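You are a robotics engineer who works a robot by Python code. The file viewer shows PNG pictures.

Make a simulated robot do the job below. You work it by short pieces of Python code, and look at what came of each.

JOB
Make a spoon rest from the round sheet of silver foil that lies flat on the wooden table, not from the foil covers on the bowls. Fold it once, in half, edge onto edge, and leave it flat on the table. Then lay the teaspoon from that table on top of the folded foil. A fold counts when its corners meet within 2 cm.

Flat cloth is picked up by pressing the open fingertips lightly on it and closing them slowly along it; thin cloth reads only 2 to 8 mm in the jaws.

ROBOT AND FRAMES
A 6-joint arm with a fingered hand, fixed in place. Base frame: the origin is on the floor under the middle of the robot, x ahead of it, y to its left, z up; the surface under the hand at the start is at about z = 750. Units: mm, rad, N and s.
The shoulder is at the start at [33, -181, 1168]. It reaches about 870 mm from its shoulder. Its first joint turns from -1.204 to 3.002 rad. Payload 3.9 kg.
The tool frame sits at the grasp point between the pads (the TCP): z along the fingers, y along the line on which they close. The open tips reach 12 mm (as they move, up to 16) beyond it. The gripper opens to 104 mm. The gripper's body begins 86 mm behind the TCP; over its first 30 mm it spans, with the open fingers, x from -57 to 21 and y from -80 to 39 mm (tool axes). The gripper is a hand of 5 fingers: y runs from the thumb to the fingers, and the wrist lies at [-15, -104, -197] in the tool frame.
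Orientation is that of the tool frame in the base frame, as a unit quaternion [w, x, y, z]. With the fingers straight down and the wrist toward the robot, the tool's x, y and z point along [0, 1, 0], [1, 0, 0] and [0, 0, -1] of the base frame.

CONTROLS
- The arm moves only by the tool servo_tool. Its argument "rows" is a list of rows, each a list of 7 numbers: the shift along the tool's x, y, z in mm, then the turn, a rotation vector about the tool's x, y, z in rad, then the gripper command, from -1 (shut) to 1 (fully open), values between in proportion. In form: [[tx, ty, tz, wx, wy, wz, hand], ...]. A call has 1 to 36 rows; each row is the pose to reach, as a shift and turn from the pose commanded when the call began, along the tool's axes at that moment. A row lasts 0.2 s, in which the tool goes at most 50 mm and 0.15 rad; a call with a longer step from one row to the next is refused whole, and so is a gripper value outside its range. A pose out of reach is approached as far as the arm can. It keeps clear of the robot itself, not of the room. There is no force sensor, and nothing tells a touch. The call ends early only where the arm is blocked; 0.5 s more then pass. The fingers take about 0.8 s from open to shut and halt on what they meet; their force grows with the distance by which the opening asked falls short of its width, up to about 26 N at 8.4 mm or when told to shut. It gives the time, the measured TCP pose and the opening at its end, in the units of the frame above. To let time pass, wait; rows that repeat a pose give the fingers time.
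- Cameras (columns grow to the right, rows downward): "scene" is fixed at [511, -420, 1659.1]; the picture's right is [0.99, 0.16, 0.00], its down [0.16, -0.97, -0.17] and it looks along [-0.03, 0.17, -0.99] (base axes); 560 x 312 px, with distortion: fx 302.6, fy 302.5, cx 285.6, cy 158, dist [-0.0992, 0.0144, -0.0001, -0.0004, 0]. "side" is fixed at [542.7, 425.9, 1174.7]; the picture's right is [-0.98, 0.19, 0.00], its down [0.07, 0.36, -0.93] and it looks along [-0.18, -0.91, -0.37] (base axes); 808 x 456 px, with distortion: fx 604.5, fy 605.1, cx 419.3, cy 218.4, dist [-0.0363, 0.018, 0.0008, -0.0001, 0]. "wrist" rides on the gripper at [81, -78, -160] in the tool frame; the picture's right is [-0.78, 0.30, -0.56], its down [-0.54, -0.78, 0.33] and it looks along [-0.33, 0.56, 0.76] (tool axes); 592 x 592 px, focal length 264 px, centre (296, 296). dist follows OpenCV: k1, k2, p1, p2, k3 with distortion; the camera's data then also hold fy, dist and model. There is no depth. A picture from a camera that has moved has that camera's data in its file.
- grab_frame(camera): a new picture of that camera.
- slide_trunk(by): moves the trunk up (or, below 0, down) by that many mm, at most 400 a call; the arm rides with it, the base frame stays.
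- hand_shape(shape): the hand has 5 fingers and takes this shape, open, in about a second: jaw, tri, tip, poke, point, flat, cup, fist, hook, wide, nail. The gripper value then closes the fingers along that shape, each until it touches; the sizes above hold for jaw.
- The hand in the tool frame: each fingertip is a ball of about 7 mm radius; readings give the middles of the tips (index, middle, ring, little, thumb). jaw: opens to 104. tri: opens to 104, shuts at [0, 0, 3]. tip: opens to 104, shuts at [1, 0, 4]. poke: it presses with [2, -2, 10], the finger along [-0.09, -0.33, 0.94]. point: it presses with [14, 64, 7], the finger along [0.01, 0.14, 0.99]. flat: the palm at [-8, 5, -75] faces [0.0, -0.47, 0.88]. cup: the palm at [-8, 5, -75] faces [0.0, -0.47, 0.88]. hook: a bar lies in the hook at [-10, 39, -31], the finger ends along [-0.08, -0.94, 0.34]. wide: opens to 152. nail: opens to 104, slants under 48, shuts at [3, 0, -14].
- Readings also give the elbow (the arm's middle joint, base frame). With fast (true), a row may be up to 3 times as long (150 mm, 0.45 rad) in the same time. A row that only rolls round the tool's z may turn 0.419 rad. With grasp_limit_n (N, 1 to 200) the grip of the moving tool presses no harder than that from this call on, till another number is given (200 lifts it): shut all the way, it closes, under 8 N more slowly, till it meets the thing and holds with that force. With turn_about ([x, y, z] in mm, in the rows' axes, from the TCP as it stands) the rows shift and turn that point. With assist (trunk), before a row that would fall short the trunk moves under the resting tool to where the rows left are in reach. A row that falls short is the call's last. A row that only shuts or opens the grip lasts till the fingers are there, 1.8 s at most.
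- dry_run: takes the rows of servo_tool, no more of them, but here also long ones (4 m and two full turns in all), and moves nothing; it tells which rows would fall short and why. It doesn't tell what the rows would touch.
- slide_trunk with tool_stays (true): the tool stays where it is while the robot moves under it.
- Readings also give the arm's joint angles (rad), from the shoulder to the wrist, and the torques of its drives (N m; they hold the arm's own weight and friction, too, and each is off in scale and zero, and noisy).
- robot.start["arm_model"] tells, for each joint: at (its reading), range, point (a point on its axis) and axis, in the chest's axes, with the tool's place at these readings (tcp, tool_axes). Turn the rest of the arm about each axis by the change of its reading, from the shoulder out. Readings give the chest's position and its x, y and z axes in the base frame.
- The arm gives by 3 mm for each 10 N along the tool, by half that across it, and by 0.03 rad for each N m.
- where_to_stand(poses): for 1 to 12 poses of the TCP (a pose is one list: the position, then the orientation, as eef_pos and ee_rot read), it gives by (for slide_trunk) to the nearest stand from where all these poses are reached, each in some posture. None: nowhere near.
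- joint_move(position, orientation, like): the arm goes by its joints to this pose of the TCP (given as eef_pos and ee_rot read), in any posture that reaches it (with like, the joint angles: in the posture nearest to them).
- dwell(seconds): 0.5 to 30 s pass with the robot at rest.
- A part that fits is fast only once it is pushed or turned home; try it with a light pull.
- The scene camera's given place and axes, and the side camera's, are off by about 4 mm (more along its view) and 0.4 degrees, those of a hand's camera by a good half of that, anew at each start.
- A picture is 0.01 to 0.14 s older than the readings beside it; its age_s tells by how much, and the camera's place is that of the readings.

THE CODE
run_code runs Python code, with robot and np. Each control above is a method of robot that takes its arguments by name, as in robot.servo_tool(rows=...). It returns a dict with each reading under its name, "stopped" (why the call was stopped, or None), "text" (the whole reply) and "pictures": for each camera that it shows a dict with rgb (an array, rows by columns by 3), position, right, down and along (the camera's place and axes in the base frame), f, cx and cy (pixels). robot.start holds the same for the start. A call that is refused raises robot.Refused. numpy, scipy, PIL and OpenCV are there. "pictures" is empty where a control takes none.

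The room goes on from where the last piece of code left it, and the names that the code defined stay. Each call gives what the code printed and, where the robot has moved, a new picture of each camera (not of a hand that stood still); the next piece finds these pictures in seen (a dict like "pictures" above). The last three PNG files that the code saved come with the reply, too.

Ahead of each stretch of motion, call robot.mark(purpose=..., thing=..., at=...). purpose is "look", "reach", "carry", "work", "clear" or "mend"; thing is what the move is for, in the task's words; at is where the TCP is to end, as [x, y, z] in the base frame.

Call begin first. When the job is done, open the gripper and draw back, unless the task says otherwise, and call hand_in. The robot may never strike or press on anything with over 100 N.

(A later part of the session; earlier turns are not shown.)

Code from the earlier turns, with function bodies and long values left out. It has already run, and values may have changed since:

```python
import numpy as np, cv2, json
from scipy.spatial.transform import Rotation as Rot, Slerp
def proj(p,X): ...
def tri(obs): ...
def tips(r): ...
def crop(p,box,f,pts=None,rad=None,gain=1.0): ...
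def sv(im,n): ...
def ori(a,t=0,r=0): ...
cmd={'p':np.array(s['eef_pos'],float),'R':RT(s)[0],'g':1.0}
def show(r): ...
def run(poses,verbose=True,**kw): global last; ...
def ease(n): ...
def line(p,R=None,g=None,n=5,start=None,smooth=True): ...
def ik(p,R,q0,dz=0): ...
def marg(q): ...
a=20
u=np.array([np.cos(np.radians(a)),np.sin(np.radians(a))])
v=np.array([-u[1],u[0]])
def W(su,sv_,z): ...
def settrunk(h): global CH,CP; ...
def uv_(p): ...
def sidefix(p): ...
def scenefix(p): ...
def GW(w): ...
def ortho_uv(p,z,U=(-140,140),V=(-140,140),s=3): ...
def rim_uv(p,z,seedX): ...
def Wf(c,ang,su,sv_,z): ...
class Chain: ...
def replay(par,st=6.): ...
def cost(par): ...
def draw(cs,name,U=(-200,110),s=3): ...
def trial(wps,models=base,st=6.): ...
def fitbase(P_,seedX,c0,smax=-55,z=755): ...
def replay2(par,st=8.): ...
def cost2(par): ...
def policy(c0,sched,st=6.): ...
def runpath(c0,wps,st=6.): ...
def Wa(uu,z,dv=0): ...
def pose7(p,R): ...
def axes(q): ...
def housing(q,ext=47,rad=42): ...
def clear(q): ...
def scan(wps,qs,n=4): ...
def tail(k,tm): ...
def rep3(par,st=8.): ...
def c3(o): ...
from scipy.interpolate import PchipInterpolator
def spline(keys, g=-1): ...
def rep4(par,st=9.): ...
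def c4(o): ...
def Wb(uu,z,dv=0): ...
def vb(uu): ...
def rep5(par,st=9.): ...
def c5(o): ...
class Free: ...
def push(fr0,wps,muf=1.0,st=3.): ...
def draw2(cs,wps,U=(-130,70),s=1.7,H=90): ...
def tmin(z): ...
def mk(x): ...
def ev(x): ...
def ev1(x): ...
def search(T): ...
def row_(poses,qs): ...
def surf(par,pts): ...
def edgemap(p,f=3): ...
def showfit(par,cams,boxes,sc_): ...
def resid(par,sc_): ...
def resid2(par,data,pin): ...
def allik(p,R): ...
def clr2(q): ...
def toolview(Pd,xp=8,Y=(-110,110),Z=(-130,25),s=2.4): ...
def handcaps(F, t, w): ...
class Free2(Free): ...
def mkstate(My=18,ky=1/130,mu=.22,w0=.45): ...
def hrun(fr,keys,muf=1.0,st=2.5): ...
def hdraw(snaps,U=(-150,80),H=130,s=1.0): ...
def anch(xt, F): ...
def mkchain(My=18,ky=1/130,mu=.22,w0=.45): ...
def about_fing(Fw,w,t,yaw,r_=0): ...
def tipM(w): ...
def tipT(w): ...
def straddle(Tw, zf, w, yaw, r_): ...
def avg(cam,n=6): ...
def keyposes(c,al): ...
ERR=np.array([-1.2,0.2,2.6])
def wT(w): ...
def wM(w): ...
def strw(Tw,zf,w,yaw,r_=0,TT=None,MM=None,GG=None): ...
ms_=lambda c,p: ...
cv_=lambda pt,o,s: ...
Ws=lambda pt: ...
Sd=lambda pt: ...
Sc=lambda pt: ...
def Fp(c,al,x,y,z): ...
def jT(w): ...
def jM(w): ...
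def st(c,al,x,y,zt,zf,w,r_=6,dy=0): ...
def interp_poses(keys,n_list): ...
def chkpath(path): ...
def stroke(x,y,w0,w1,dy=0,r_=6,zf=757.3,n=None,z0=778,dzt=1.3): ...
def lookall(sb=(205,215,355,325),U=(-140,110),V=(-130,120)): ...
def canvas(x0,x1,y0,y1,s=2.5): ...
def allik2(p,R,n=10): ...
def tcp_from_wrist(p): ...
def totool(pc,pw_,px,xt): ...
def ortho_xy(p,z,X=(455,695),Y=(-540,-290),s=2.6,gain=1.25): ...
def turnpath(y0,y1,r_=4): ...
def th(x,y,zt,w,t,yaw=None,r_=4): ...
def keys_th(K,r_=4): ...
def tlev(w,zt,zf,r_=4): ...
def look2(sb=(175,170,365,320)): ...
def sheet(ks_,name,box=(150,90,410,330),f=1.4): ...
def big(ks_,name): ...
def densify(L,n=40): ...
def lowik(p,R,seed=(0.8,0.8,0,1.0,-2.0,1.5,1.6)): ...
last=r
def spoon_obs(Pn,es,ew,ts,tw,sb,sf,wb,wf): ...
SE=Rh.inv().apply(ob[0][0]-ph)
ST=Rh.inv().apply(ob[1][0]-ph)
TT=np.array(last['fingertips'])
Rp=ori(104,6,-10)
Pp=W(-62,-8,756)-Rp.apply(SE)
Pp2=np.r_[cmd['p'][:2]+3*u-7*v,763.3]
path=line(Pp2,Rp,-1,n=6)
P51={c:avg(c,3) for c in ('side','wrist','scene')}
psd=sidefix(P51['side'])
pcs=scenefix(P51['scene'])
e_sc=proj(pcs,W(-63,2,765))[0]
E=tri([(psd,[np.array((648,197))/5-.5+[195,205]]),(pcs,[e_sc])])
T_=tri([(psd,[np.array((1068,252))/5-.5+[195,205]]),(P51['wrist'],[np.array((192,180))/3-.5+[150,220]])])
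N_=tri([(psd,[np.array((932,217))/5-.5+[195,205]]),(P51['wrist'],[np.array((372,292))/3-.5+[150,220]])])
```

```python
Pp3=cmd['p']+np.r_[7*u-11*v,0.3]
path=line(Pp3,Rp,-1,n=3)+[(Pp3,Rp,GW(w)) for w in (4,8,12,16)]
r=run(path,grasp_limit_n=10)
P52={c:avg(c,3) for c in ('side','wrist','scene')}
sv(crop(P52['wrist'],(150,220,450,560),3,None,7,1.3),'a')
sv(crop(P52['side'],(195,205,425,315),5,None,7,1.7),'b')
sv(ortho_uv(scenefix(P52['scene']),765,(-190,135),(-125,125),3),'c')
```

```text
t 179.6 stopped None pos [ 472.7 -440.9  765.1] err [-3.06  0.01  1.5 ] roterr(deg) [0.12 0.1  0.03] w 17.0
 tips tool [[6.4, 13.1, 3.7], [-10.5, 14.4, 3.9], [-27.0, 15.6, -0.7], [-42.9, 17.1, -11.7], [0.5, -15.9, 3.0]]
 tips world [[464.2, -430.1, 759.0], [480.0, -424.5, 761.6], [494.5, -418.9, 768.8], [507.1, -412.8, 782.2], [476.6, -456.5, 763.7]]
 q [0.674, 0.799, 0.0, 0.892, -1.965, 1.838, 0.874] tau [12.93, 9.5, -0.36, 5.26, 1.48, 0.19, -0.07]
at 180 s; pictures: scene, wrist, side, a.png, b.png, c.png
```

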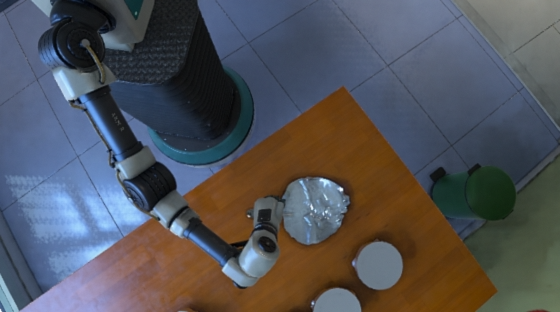

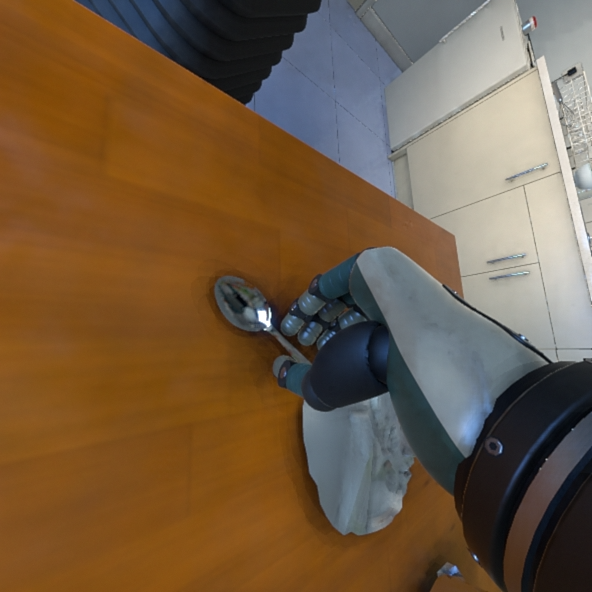

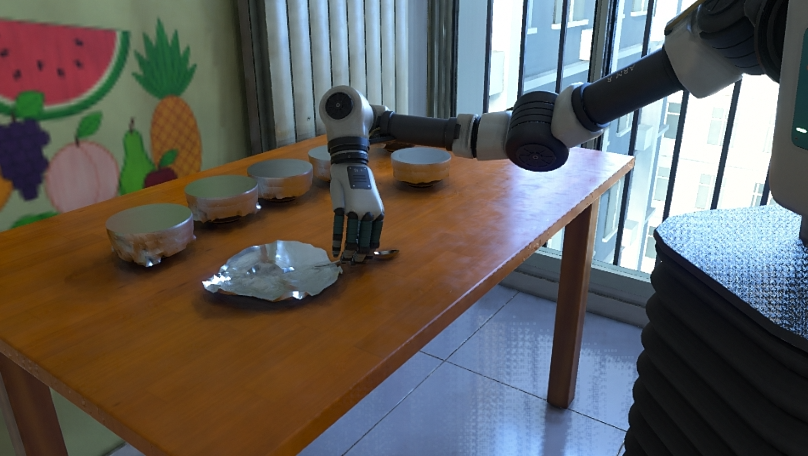

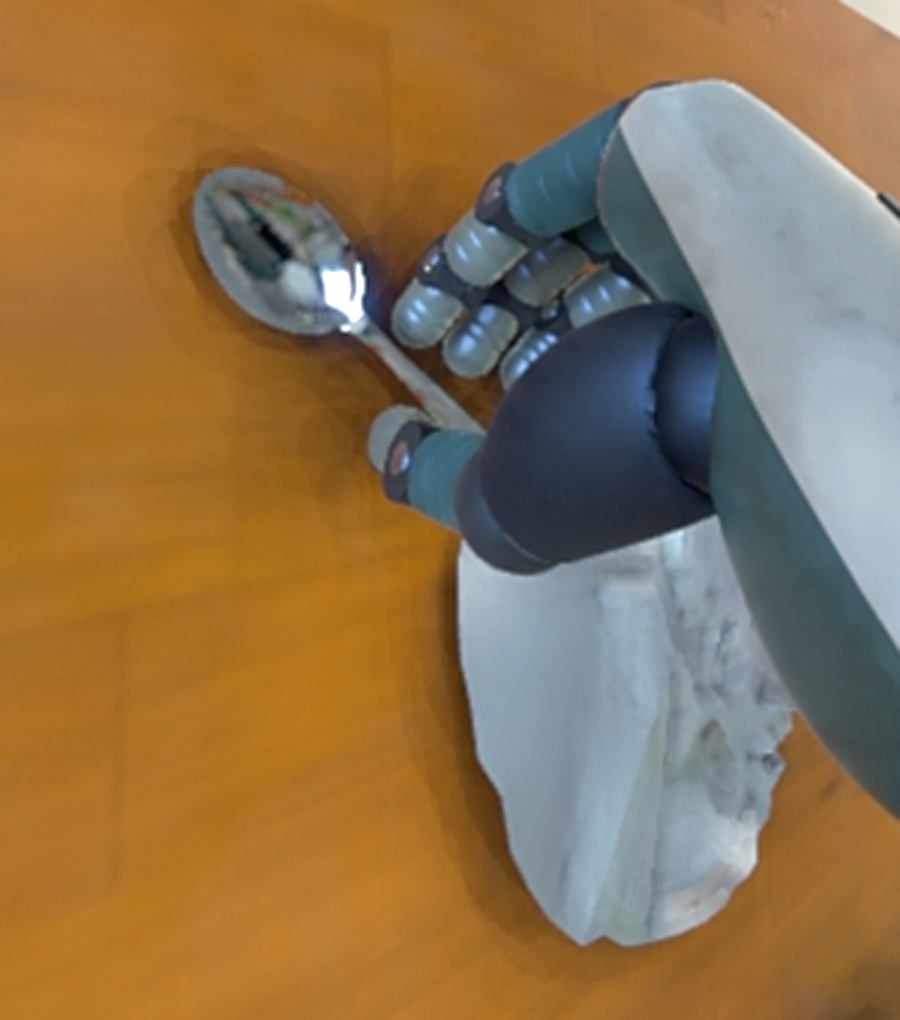

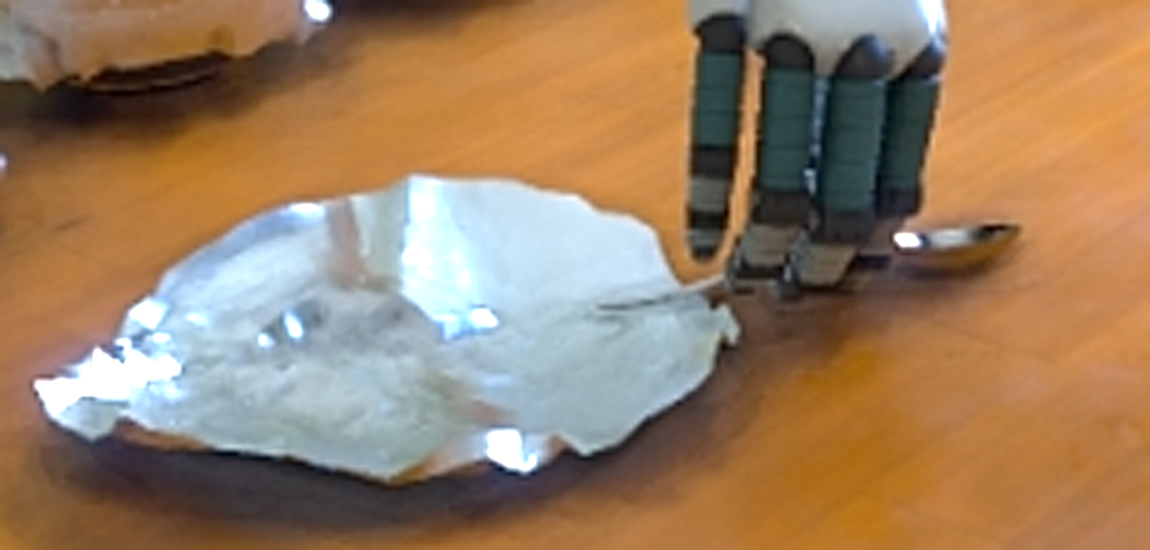

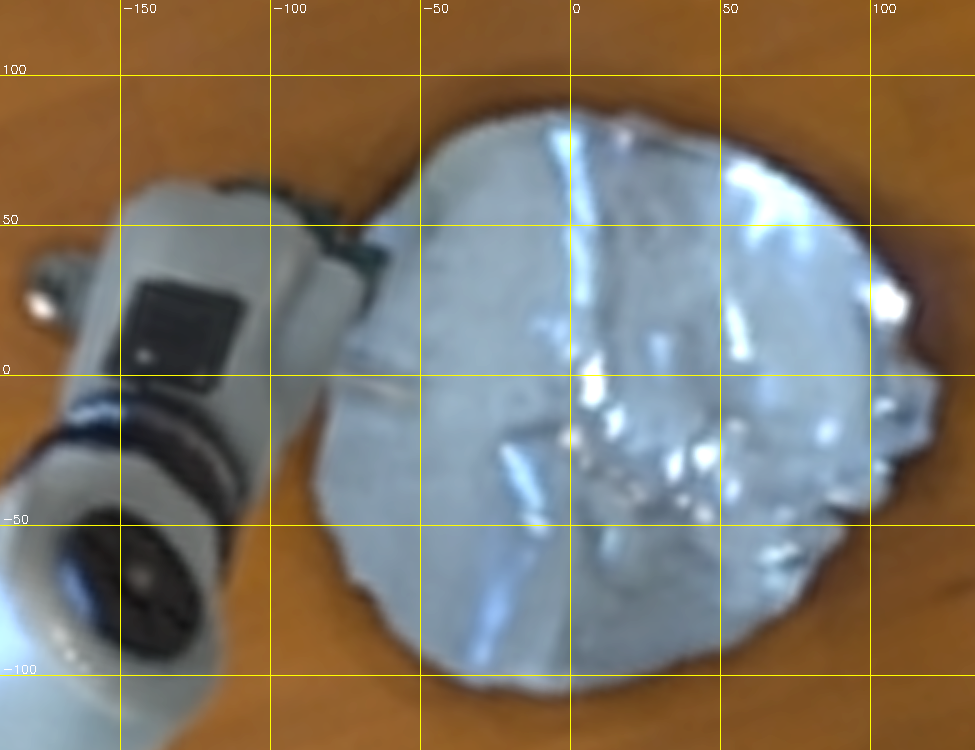

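```python
def orv(t,dy=7,r_=3): return Rot.from_rotvec(np.r_[v,0]*np.radians(t))*ori(a+dy,0,r_)
print((orv(-30,0,0)*ori(a,-30,0).inv()).magnitude())
p0=cmd['p'].copy();Ph=W(104,-12,806)-ERR;sl=Slerp([0,1],Rot.concatenate([cmd['R'],orv(0)]))
path=[(p0+[0,0,10],Rp,GW(19)),(p0+[0,0,27],Rp,GW(22))]
ks=ease(14)
for k in ks: path.append((np.r_[(p0+(Ph-p0)*k)[:2],p0[2]+27+(Ph[2]-p0[2]-27)*k+22*np.sin(np.pi*k**.7)],sl(min(k,1)),GW(22+16*min(1,3*k))))
print([round(p[2]) for p,R,g in path])
if chkpath(path):
    robot.mark(purpose='reach',thing='round sheet of silver foil',at=W(102,-12,770).tolist())
    r=run(path,grasp_limit_n=200)
    P53={c:avg(c,3) for c in ('side','wrist','scene')}
    sv(crop(P53['wrist'],(60,250,400,590),3,None,7,1.3),'a')
    sv(crop(P53['side'],(185,205,415,315),5,None,7,1.7),'b')
    sv(np.hstack([ortho_uv(P53['wrist'],775,(0,160),(-125,125),2.6),ortho_uv(scenefix(P53['scene']),760,(-200,135),(-125,125),2.6)]),'c')
```

```text
1.1796119636642288e-16
[774, 791, 794, 800, 806, 812, 816, 818, 818, 816, 813, 810, 808, 805, 804, 803]
16 step 24 0.137 clear [143.0, 151.0, 162.0, 175.0, 175.0, -99.0, -99.0] every row is in reach
t 183.2 stopped None pos [ 682.9 -369.7  804.9] err [-2.63 -0.58  1.5 ] roterr(deg) [-0.01  0.15 -0.15] w 35.2
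 tips tool [[5.9, 25.9, 5.0], [-11.2, 26.5, 4.1], [-26.0, 27.0, 1.4], [-42.7, 27.6, -11.4], [0.0, -27.0, 2.3]]
 tips world [[701.6, -350.8, 800.2], [711.2, -365.0, 800.1], [719.5, -377.4, 802.0], [729.2, -391.9, 813.9], [659.9, -383.8, 802.7]]
 q [1.358, 0.494, 0.0, 0.047, -2.328, 1.115, 1.859] tau [20.23, 2.6, -0.39, 7.24, 1.63, -0.28, -0.12]
at 183 s; pictures: scene, wrist, side, a.png, b.png, c.png
```

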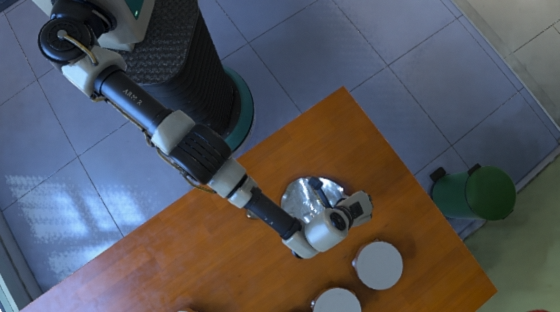

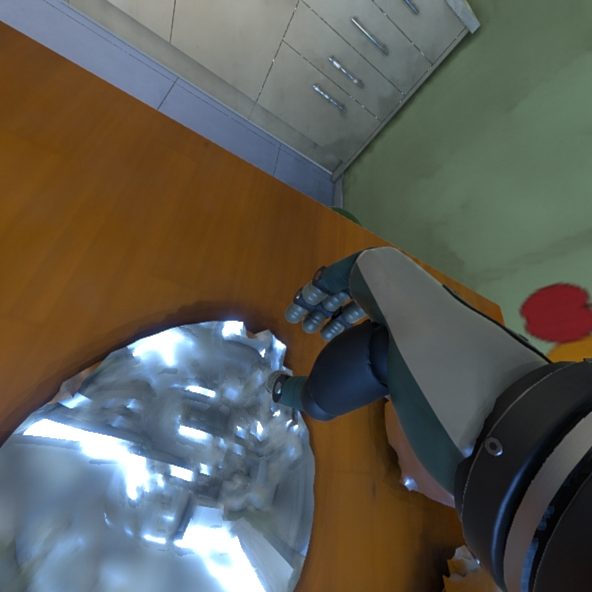

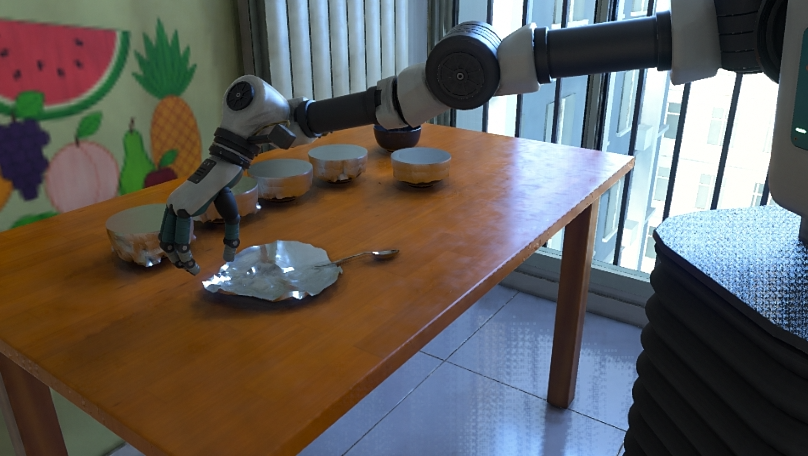

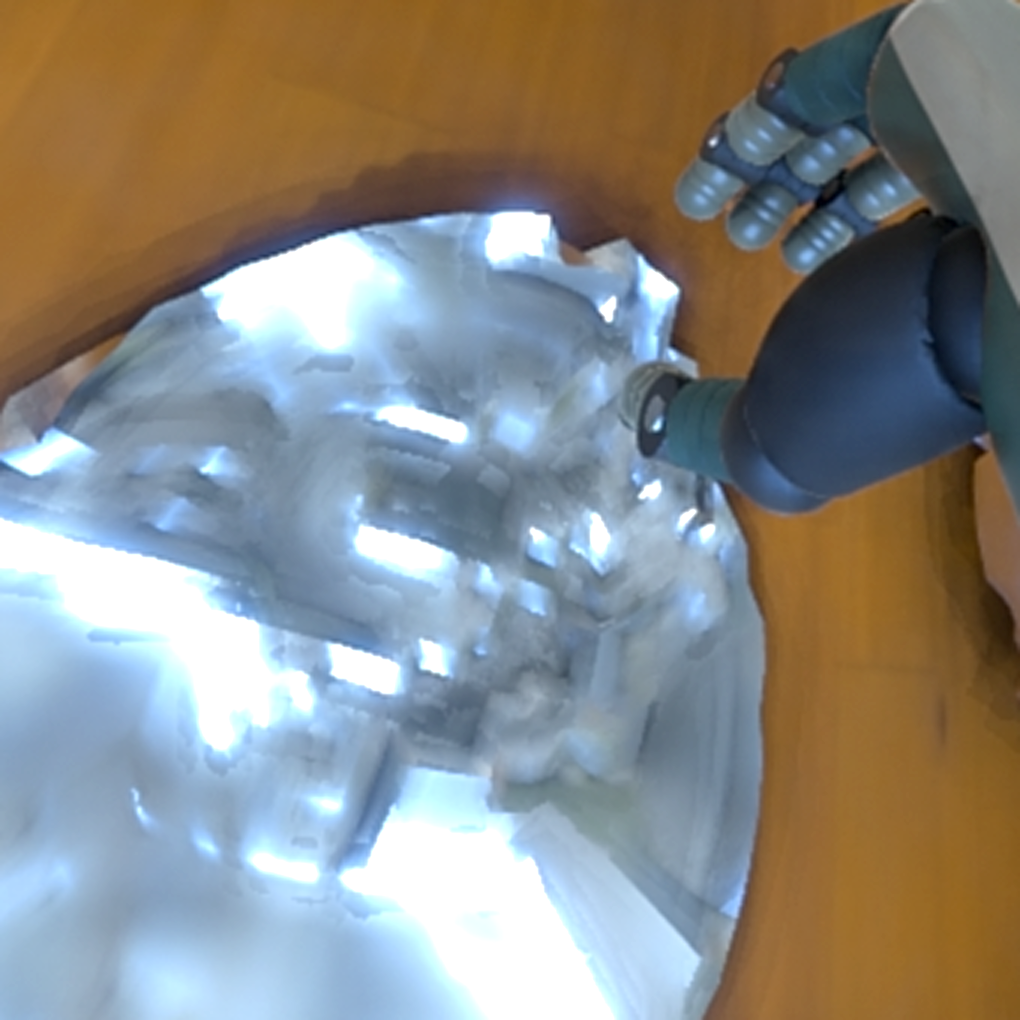

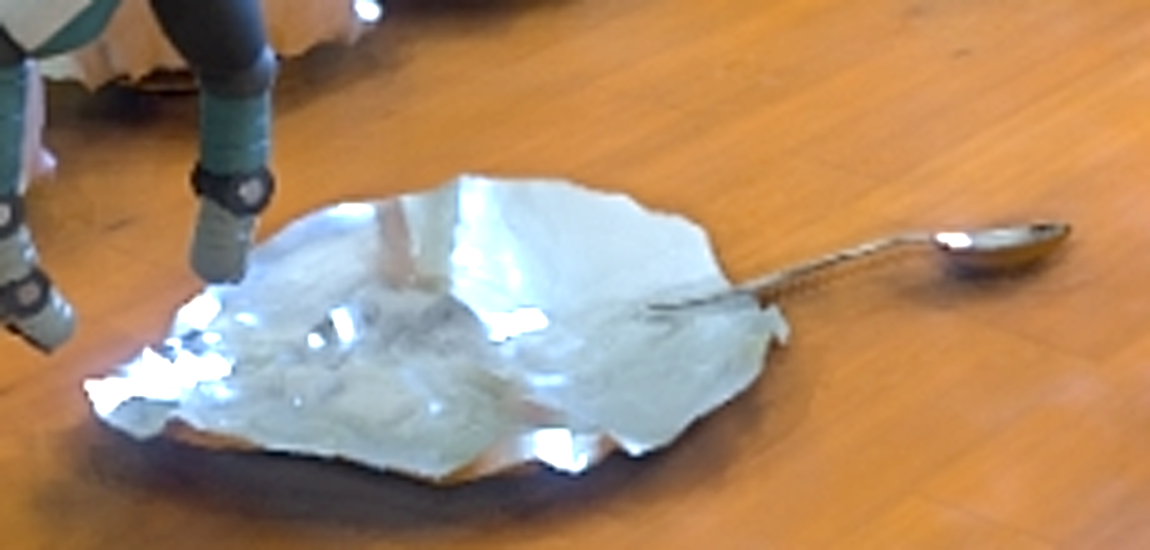

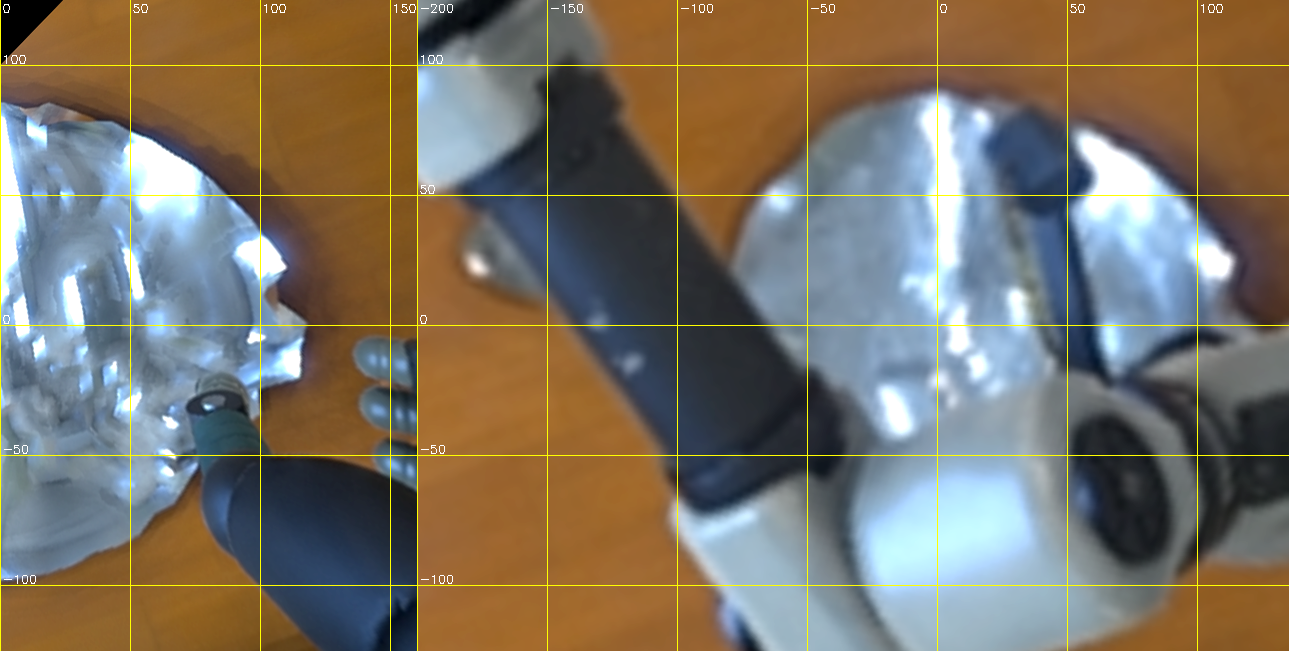

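```python
psd=sidefix(P53['side'])
for s_,w_ in [((85,385),(678,290)),((100,415),(628,242)),((150,436),(550,215))]:
    X=tri([(psd,[np.array(s_)/5-.5+[185,205]]),(P53['wrist'],[np.array(w_)/3-.5+[60,250]])]);print(uv_(X[0]),X[1])
for t in (-6,-10,-14):
    q,e=lowik(W(101,-8,768),orv(t));print(t,q,round(e,1),round(marg(q),2))
Rk=orv(-11);Pk=W(101,-8,769)-ERR
path=line(Pk+np.r_[3*u,0],Rk,GW(38),n=5)
print(np.round(uv_(path[-1][0]+ERR+Rk.apply([wT(38),wM(38)]))))
print(chkpath(path))
```

```text
[[117.34 -21.62 770.96]] [0.8, 0.8]
[[119.79  -1.32 771.34]] [0.5, 0.5]
[[112.55  21.31 772.41]] [1.1, 1.1]
-6 [ 1.17  0.5   0.    0.21 -2.12  1.08  1.79] 0.0 0.18
-10 [ 1.09  0.51  0.    0.32 -2.02  1.07  1.78] 0.0 0.29
-14 [ 1.02  0.52  0.    0.38 -1.91  1.06  1.75] 0.0 0.35
[[ 79. -11. 761.]
 [131. -16. 770.]]
5 step 11 0.057 clear [-99.0, 109.0, 102.0] every row is in reach
True
at 183 s; pictures: scene, wrist, side
```

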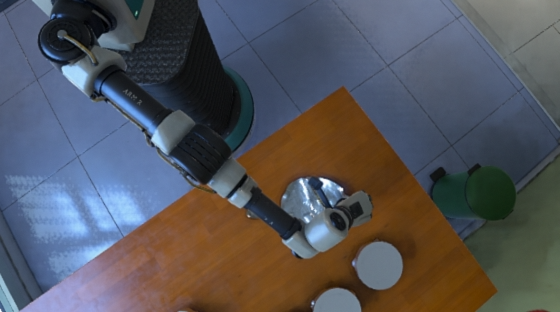

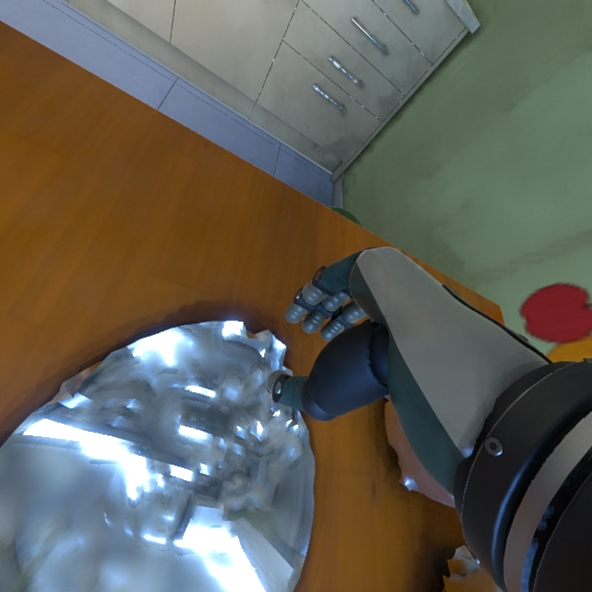

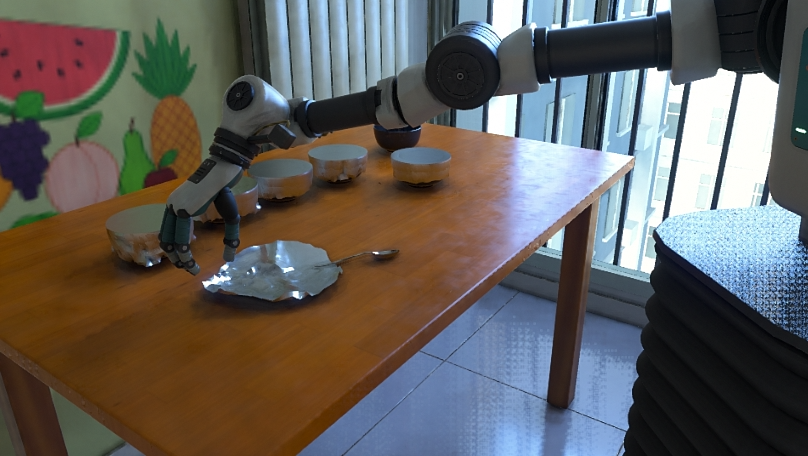

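```python
robot.mark(purpose='reach',thing='round sheet of silver foil',at=(cmd['p']-[0,0,39]).tolist())
r=robot.slide_trunk(by=-39);show(r);print(r['trunk travel left (down, up)'])
cmd['p']=cmd['p']-[0,0,39];settrunk(-69);last=r
print(np.array(r['eef_pos'])-cmd['p'],uv_(tips(r)))
P54={c:avg(c,3) for c in ('side','wrist')}
sv(crop(P54['wrist'],(160,230,400,470),4,None,7,1.3),'a')
sv(crop(P54['side'],(165,215,295,315),8,None,7,1.7),'b')
```

```text
t 184.4 stopped None pos [ 685.5 -370.3  765.9] err [ -0.03  -1.18 -37.5 ] roterr(deg) [ 0.15  0.2  -0.05] w 35.2
 tips tool [[5.9, 25.9, 5.0], [-11.2, 26.5, 4.1], [-26.0, 27.0, 1.4], [-42.7, 27.6, -11.4], [0.0, -27.0, 2.3]]
 tips world [[704.2, -351.4, 761.2], [713.8, -365.6, 761.1], [722.1, -378.0, 763.0], [731.8, -392.4, 774.8], [662.5, -384.5, 763.6]]
 q [1.227, 0.515, 0.0, 0.38, -2.295, 1.241, 2.0] tau [19.73, 3.55, -0.34, 7.56, 1.52, -0.36, -0.13]
[-206.0, 251.0]
[-0.03 -1.18  1.5 ] [[129.44  -4.48 761.2 ]
 [132.1  -21.41 761.14]
 [134.41 -36.17 763.  ]
 [137.13 -53.36 774.84]
 [ 77.66 -16.88 763.64]]
at 184 s; pictures: scene, wrist, side, a.png, b.png
```

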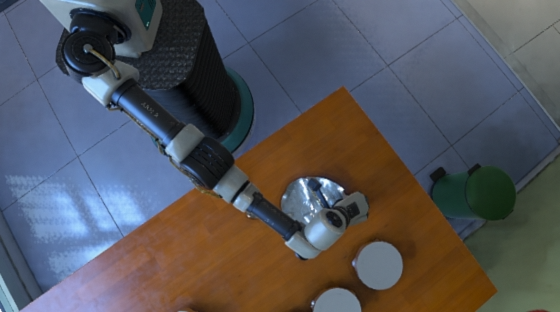

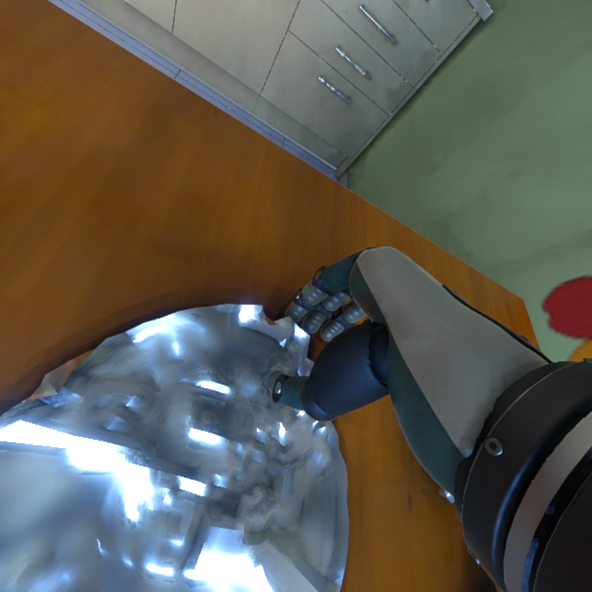

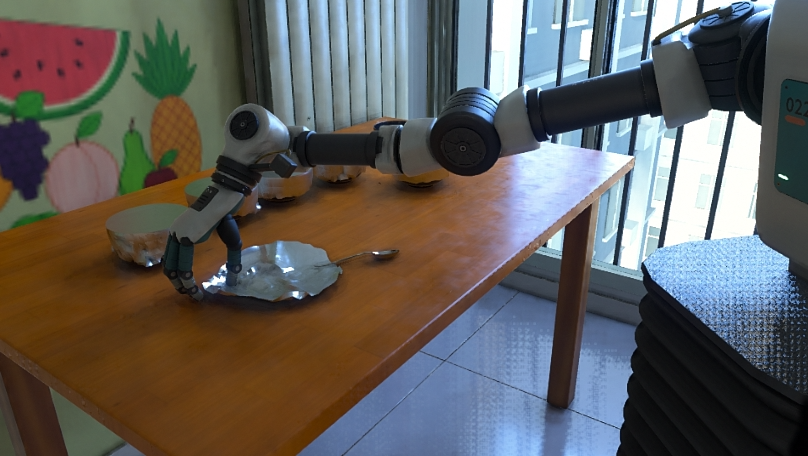

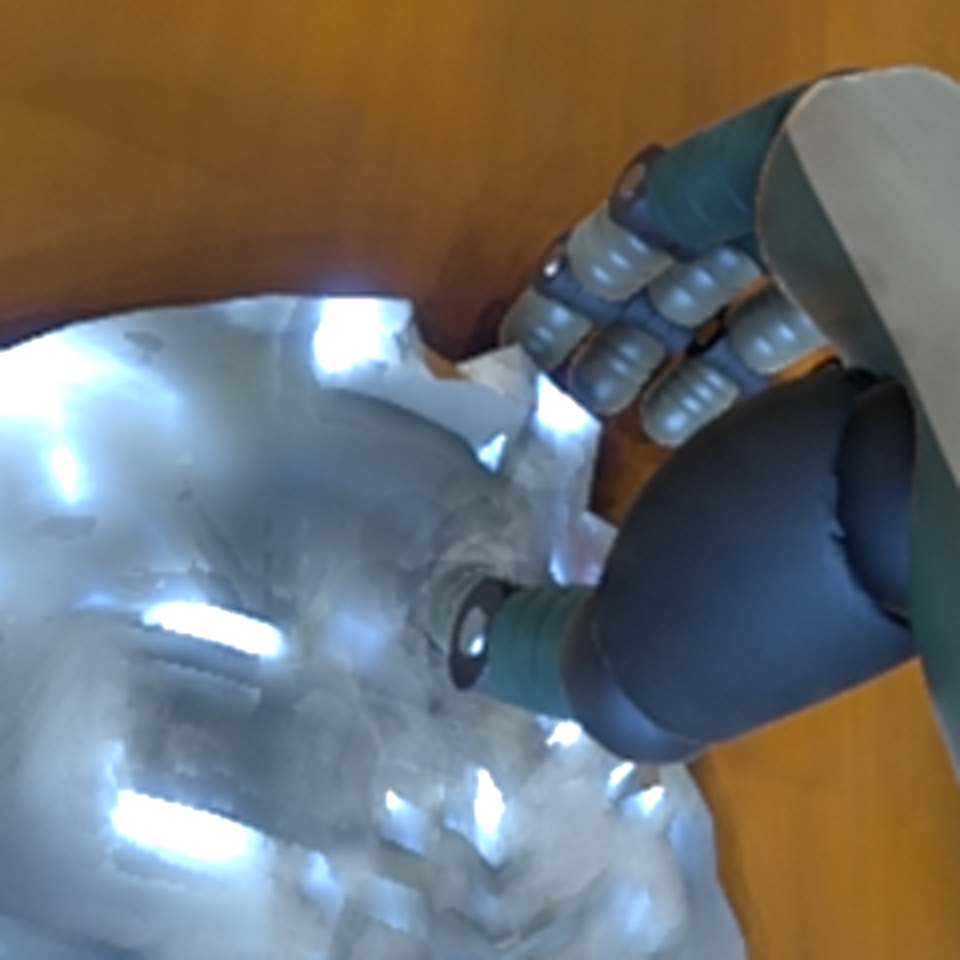

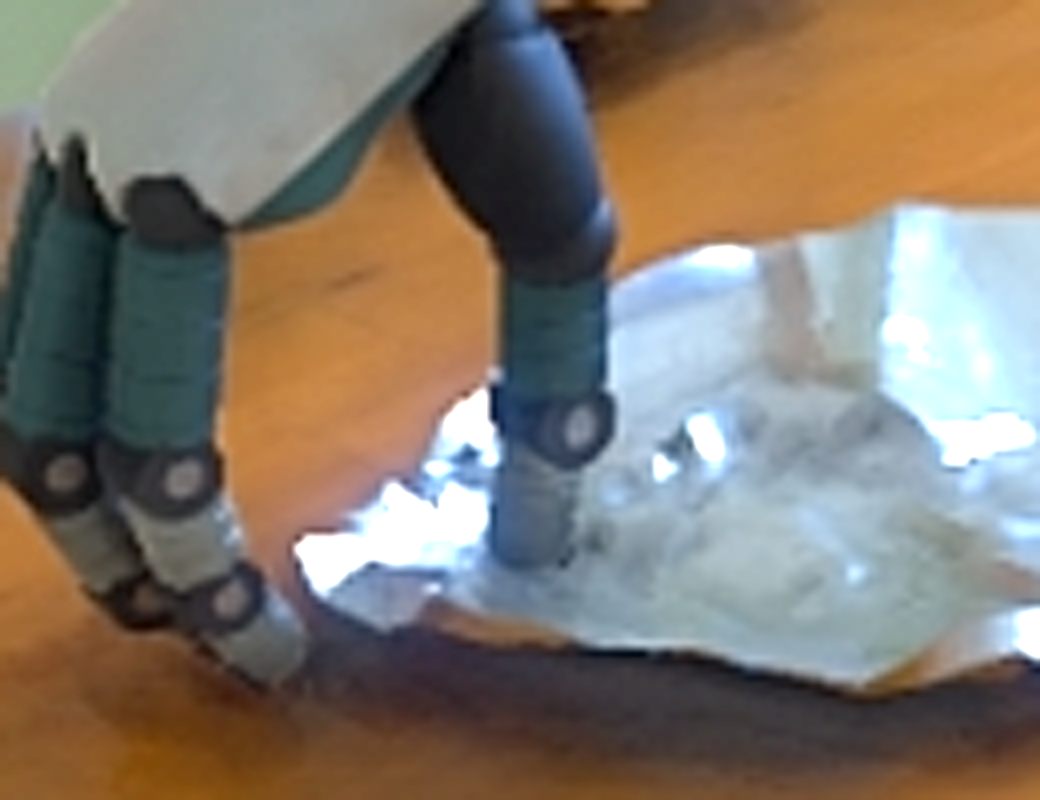

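```python
c0=cmd['p'].copy();Rk=cmd['R']
off=lambda dx,dy,dz:c0+np.r_[dx*u+dy*v,dz]
path=[(off(-4,2,0),Rk,GW(28)),(off(-6,3,1),Rk,GW(17)),(off(-7,3,3),Rk,GW(6)),(off(-7,3,3),Rk,-1)]
r=run(path,grasp_limit_n=12)
print(uv_(tips(r)))
P55={c:avg(c,3) for c in ('side','wrist')}
sv(crop(P55['wrist'],(160,230,400,470),4,None,7,1.3),'a')
sv(crop(P55['side'],(175,205,415,315),5,None,7,1.7),'b')
```

```text
t 186.6 stopped None pos [ 677.9 -370.6  768.4] err [-0.02 -1.24  1.  ] roterr(deg) [ 0.15  0.2  -0.05] w 0.0
 tips tool [[6.6, 4.5, 4.2], [-10.9, 2.9, 4.8], [-26.8, -0.3, 0.6], [-42.3, 2.2, -12.6], [-0.1, -6.0, 3.3]]
 tips world [[678.1, -362.4, 764.6], [686.0, -378.1, 763.0], [691.8, -393.4, 766.3], [702.5, -405.9, 778.6], [672.8, -373.7, 765.1]]
 q [1.166, 0.529, 0.0, 0.499, -2.278, 1.281, 2.053] tau [18.69, 4.8, -0.36, 7.55, 1.54, -0.29, -0.1]
[[101.1   -3.48 764.57]
 [101.62 -20.99 762.99]
 [100.4  -37.37 766.29]
 [104.86 -53.16 778.59]
 [ 91.49 -11.44 765.11]]
at 188 s; pictures: scene, wrist, side, a.png, b.png
```

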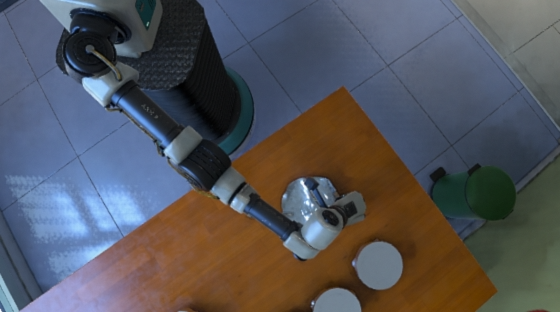

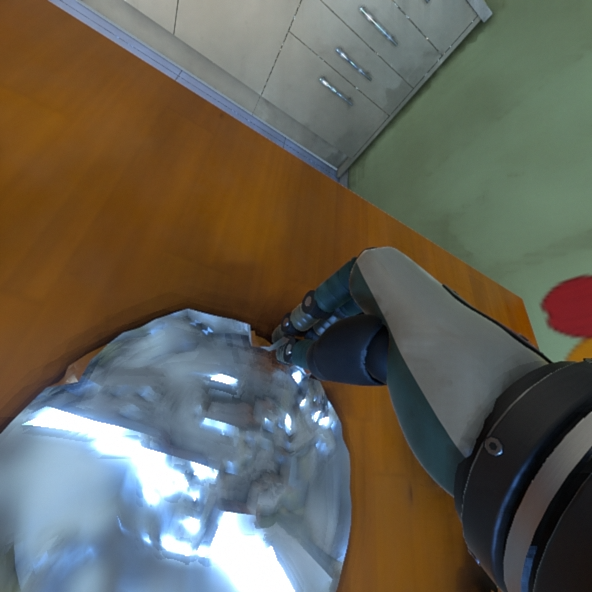

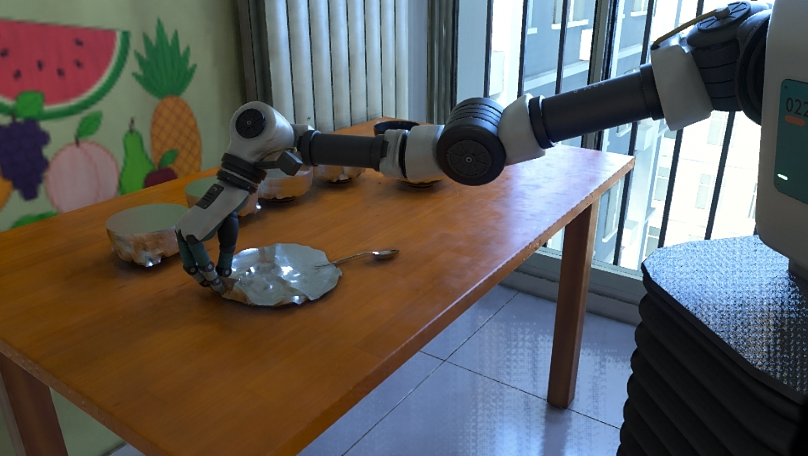

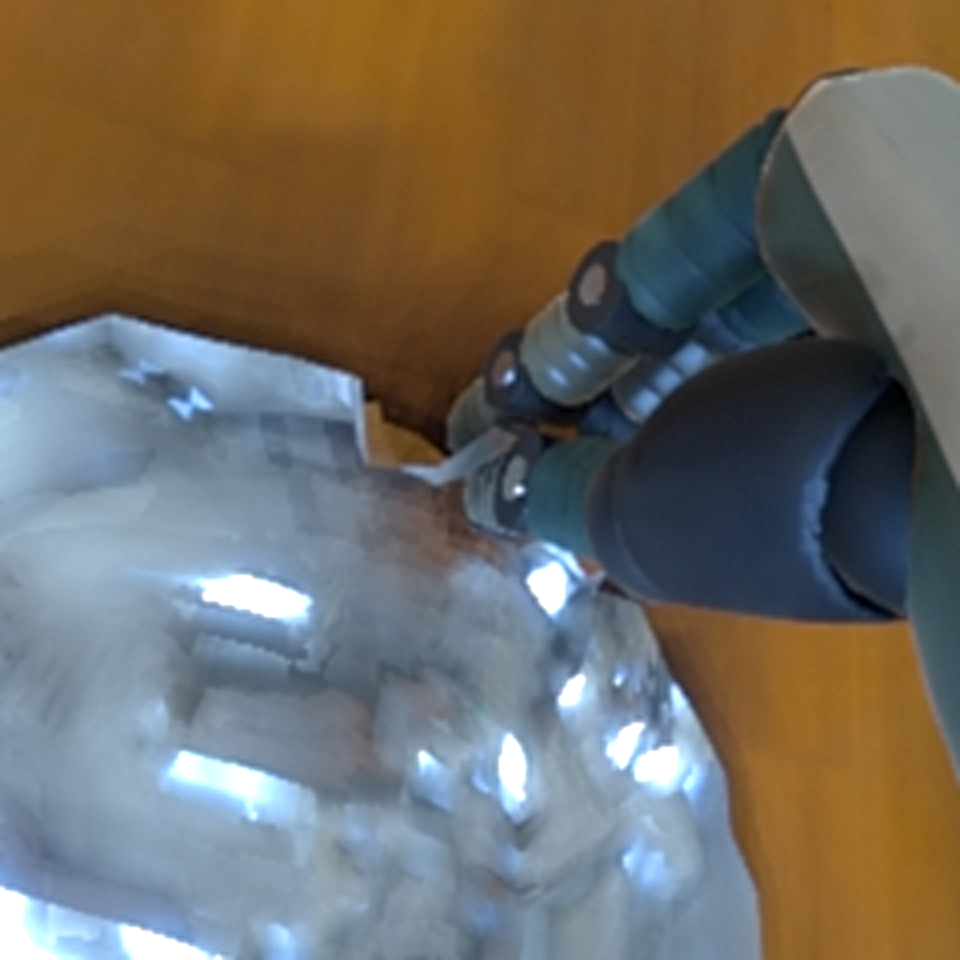

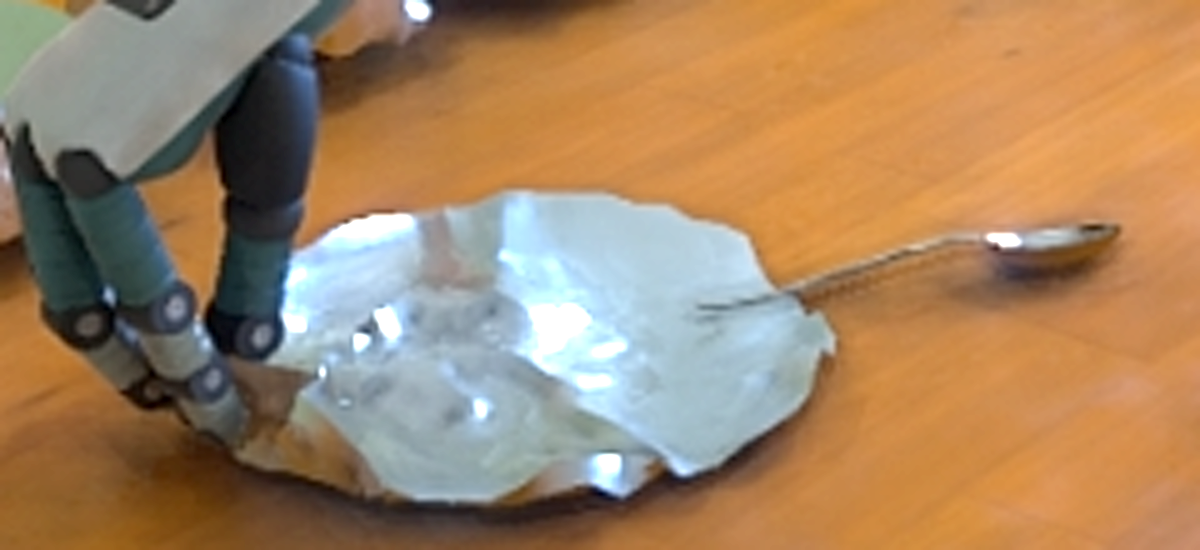

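```python
def qp(x,y,z,t,g=-1,dy=7,r_=3):
    R=orv(t,dy,r_);return (W(x,y,z)-R.apply([0,0,4])-np.array([-0.6,-0.6,1.6]),R,g)
KQ=np.array([(0,96.5,-11,765,0),(3,86,-10,798,-4),(6,66,-10,830,-10),(9,38,-9,850,-17),(12,8,-8,855,-24),(15,-22,-8,846,-31),(18,-46,-8,824,-35),(21,-58,-8,798,-35),(24,-62,-8,776,-34)])
fq=PchipInterpolator(KQ[:,0],KQ[:,1:]);arc=[qp(*k) for k in fq(np.arange(1,25))]
print(np.round(arc[0][0]-cmd['p'],1))
q=np.array(last['joint angles'])
for i,(p,R,g) in enumerate(arc):
    q,e=ik(p,R,q)
    if i%3==2: print(i,q,round(e,1),round(marg(q),2),np.round(clr2(q)))
if chkpath(arc):
    robot.mark(purpose='work',thing='round sheet of silver foil',at=arc[-1][0].tolist())
    r=run(arc[:10],grasp_limit_n=12)
    def look3(sb=(185,160,425,320)):
        Pn={c:avg(c,3) for c in ('side','wrist','scene')}
        sv(crop(Pn['side'],sb,5,None,7,1.7),'a');sv(ortho_uv(scenefix(Pn['scene']),760,(-200,135),(-125,125),2.6),'c');return Pn
    P56=look3()
```

```text
[-2.7 -2.1 11.1]
2 [ 1.09  0.59  0.    0.7  -2.16  1.33  2.11] 0.0 0.66 [161. 132.]
5 [ 0.97  0.67  0.    0.89 -1.99  1.33  2.17] 0.0 0.68 [177. 117.]
8 [ 0.81  0.79  0.    1.06 -1.75  1.24  2.18] 0.0 0.76 [176. 106.]
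11 [ 0.61  0.9   0.    1.17 -1.47  1.09  2.11] 0.0 0.9 [156. 103.]
14 [ 0.37  1.    0.    1.25 -1.12  0.9   1.91] 0.0 1.1 [119. 107.]
17 [ 0.19  1.04  0.    1.29 -0.84  0.8   1.68] 0.0 1.2 [ 82. 102.]
20 [ 0.15  1.01  0.    1.26 -0.79  0.8   1.58] 0.0 1.2 [56. 88.]
23 [ 0.15  0.98  0.    1.22 -0.82  0.83  1.56] 0.0 1.18 [37. 75.]
24 step 13 0.043 clear [137.0, 127.0, 113.0, 104.0, 104.0, 107.0, 74.0, 49.0, 37.0] every row is in reach
t 190.2 stopped None pos [ 610.8 -398.6  856.2] err [-2.86 -0.57  1.54] roterr(deg) [ 0.25  0.28 -0.05] w 0.0
 tips tool [[9.3, 2.8, 4.8], [-10.9, 2.9, 4.8], [-26.8, -0.3, 0.6], [-42.3, 2.2, -12.6], [-0.7, -4.4, 4.2]]
 tips world [[609.3, -388.4, 852.7], [620.3, -405.4, 852.4], [625.1, -421.2, 855.1], [631.9, -435.5, 868.2], [608.8, -400.6, 850.8]]
 q [0.728, 0.827, 0.0, 1.121, -1.669, 1.197, 2.185] tau [14.23, 9.08, -0.34, 5.42, 1.54, -0.47, -0.08]
at 191 s; pictures: scene, wrist, side, a.png, c.png
```

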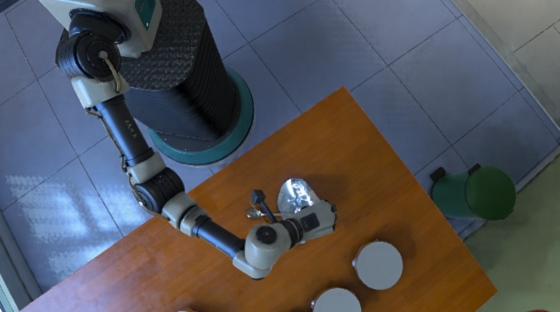

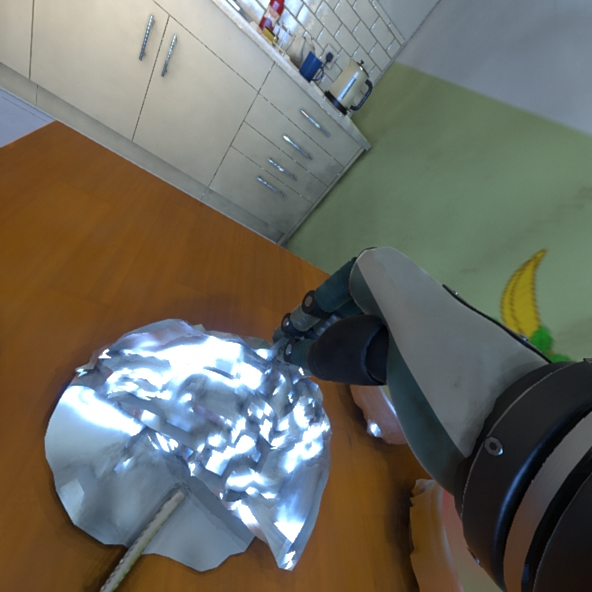

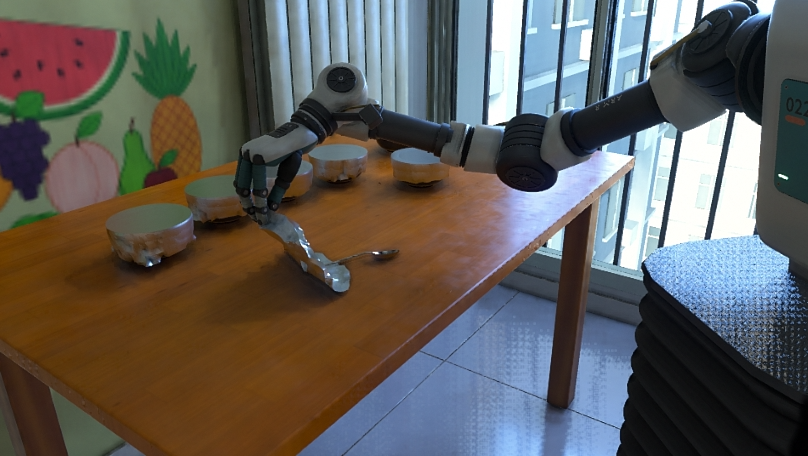

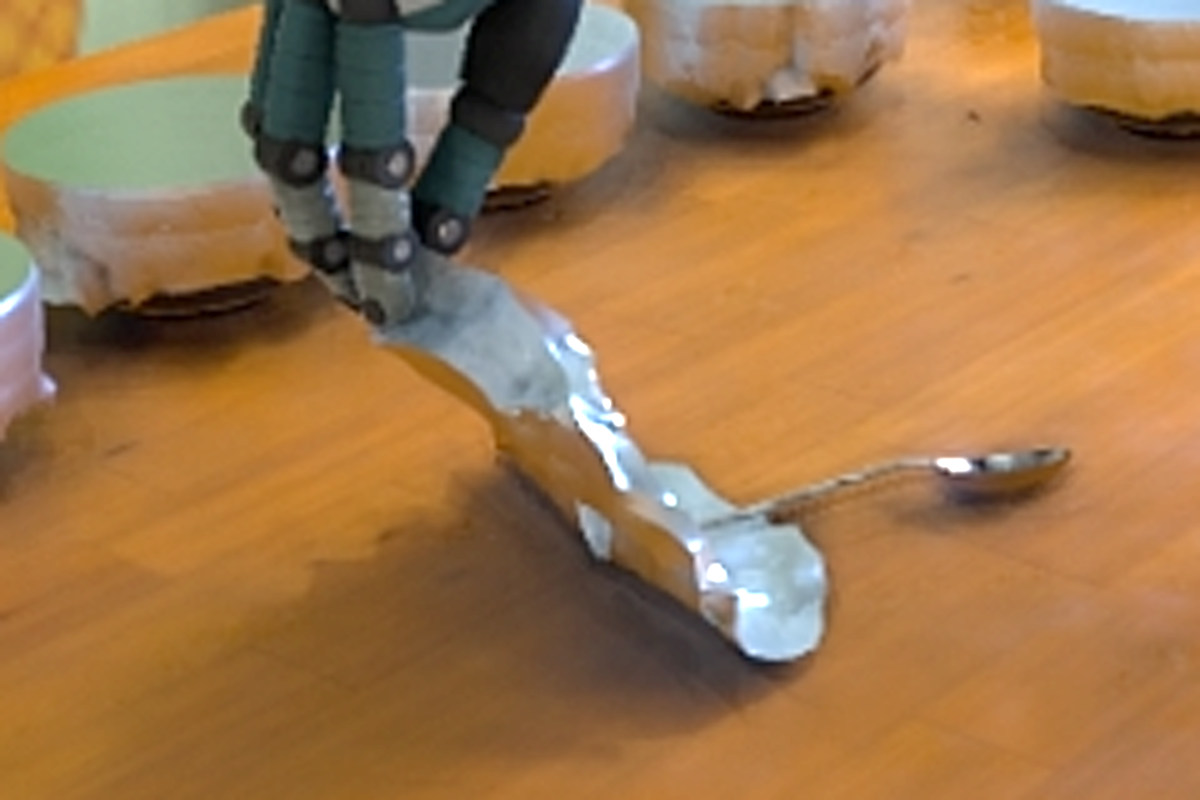

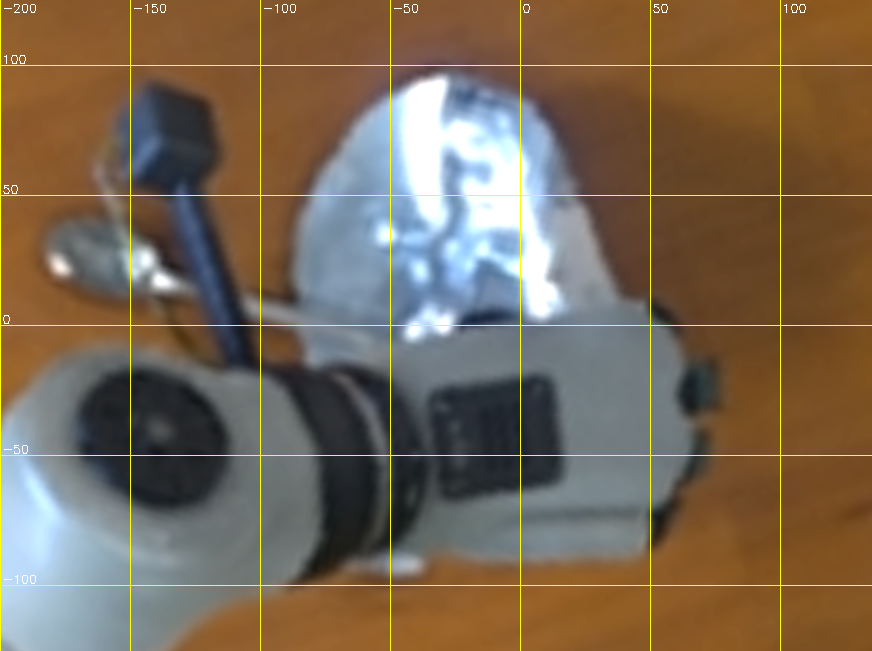

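```python
sv(crop(P56['wrist'],(30,300,360,592),3.3,None,7,1.1),'a')
sv(np.hstack([ortho_uv(P56['wrist'],755,(-130,70),(-130,120),3),ortho_uv(P55['wrist'],758,(-60,140),(-130,120),3)]),'b')
sv(crop(P56['side'],(240,190,370,305),8,None,7,1.9),'c')
print(uv_(P56['wrist']['position']))
```

```text
[[-110.49   53.4   982.1 ]]
at 191 s; pictures: a.png, b.png, c.png
```

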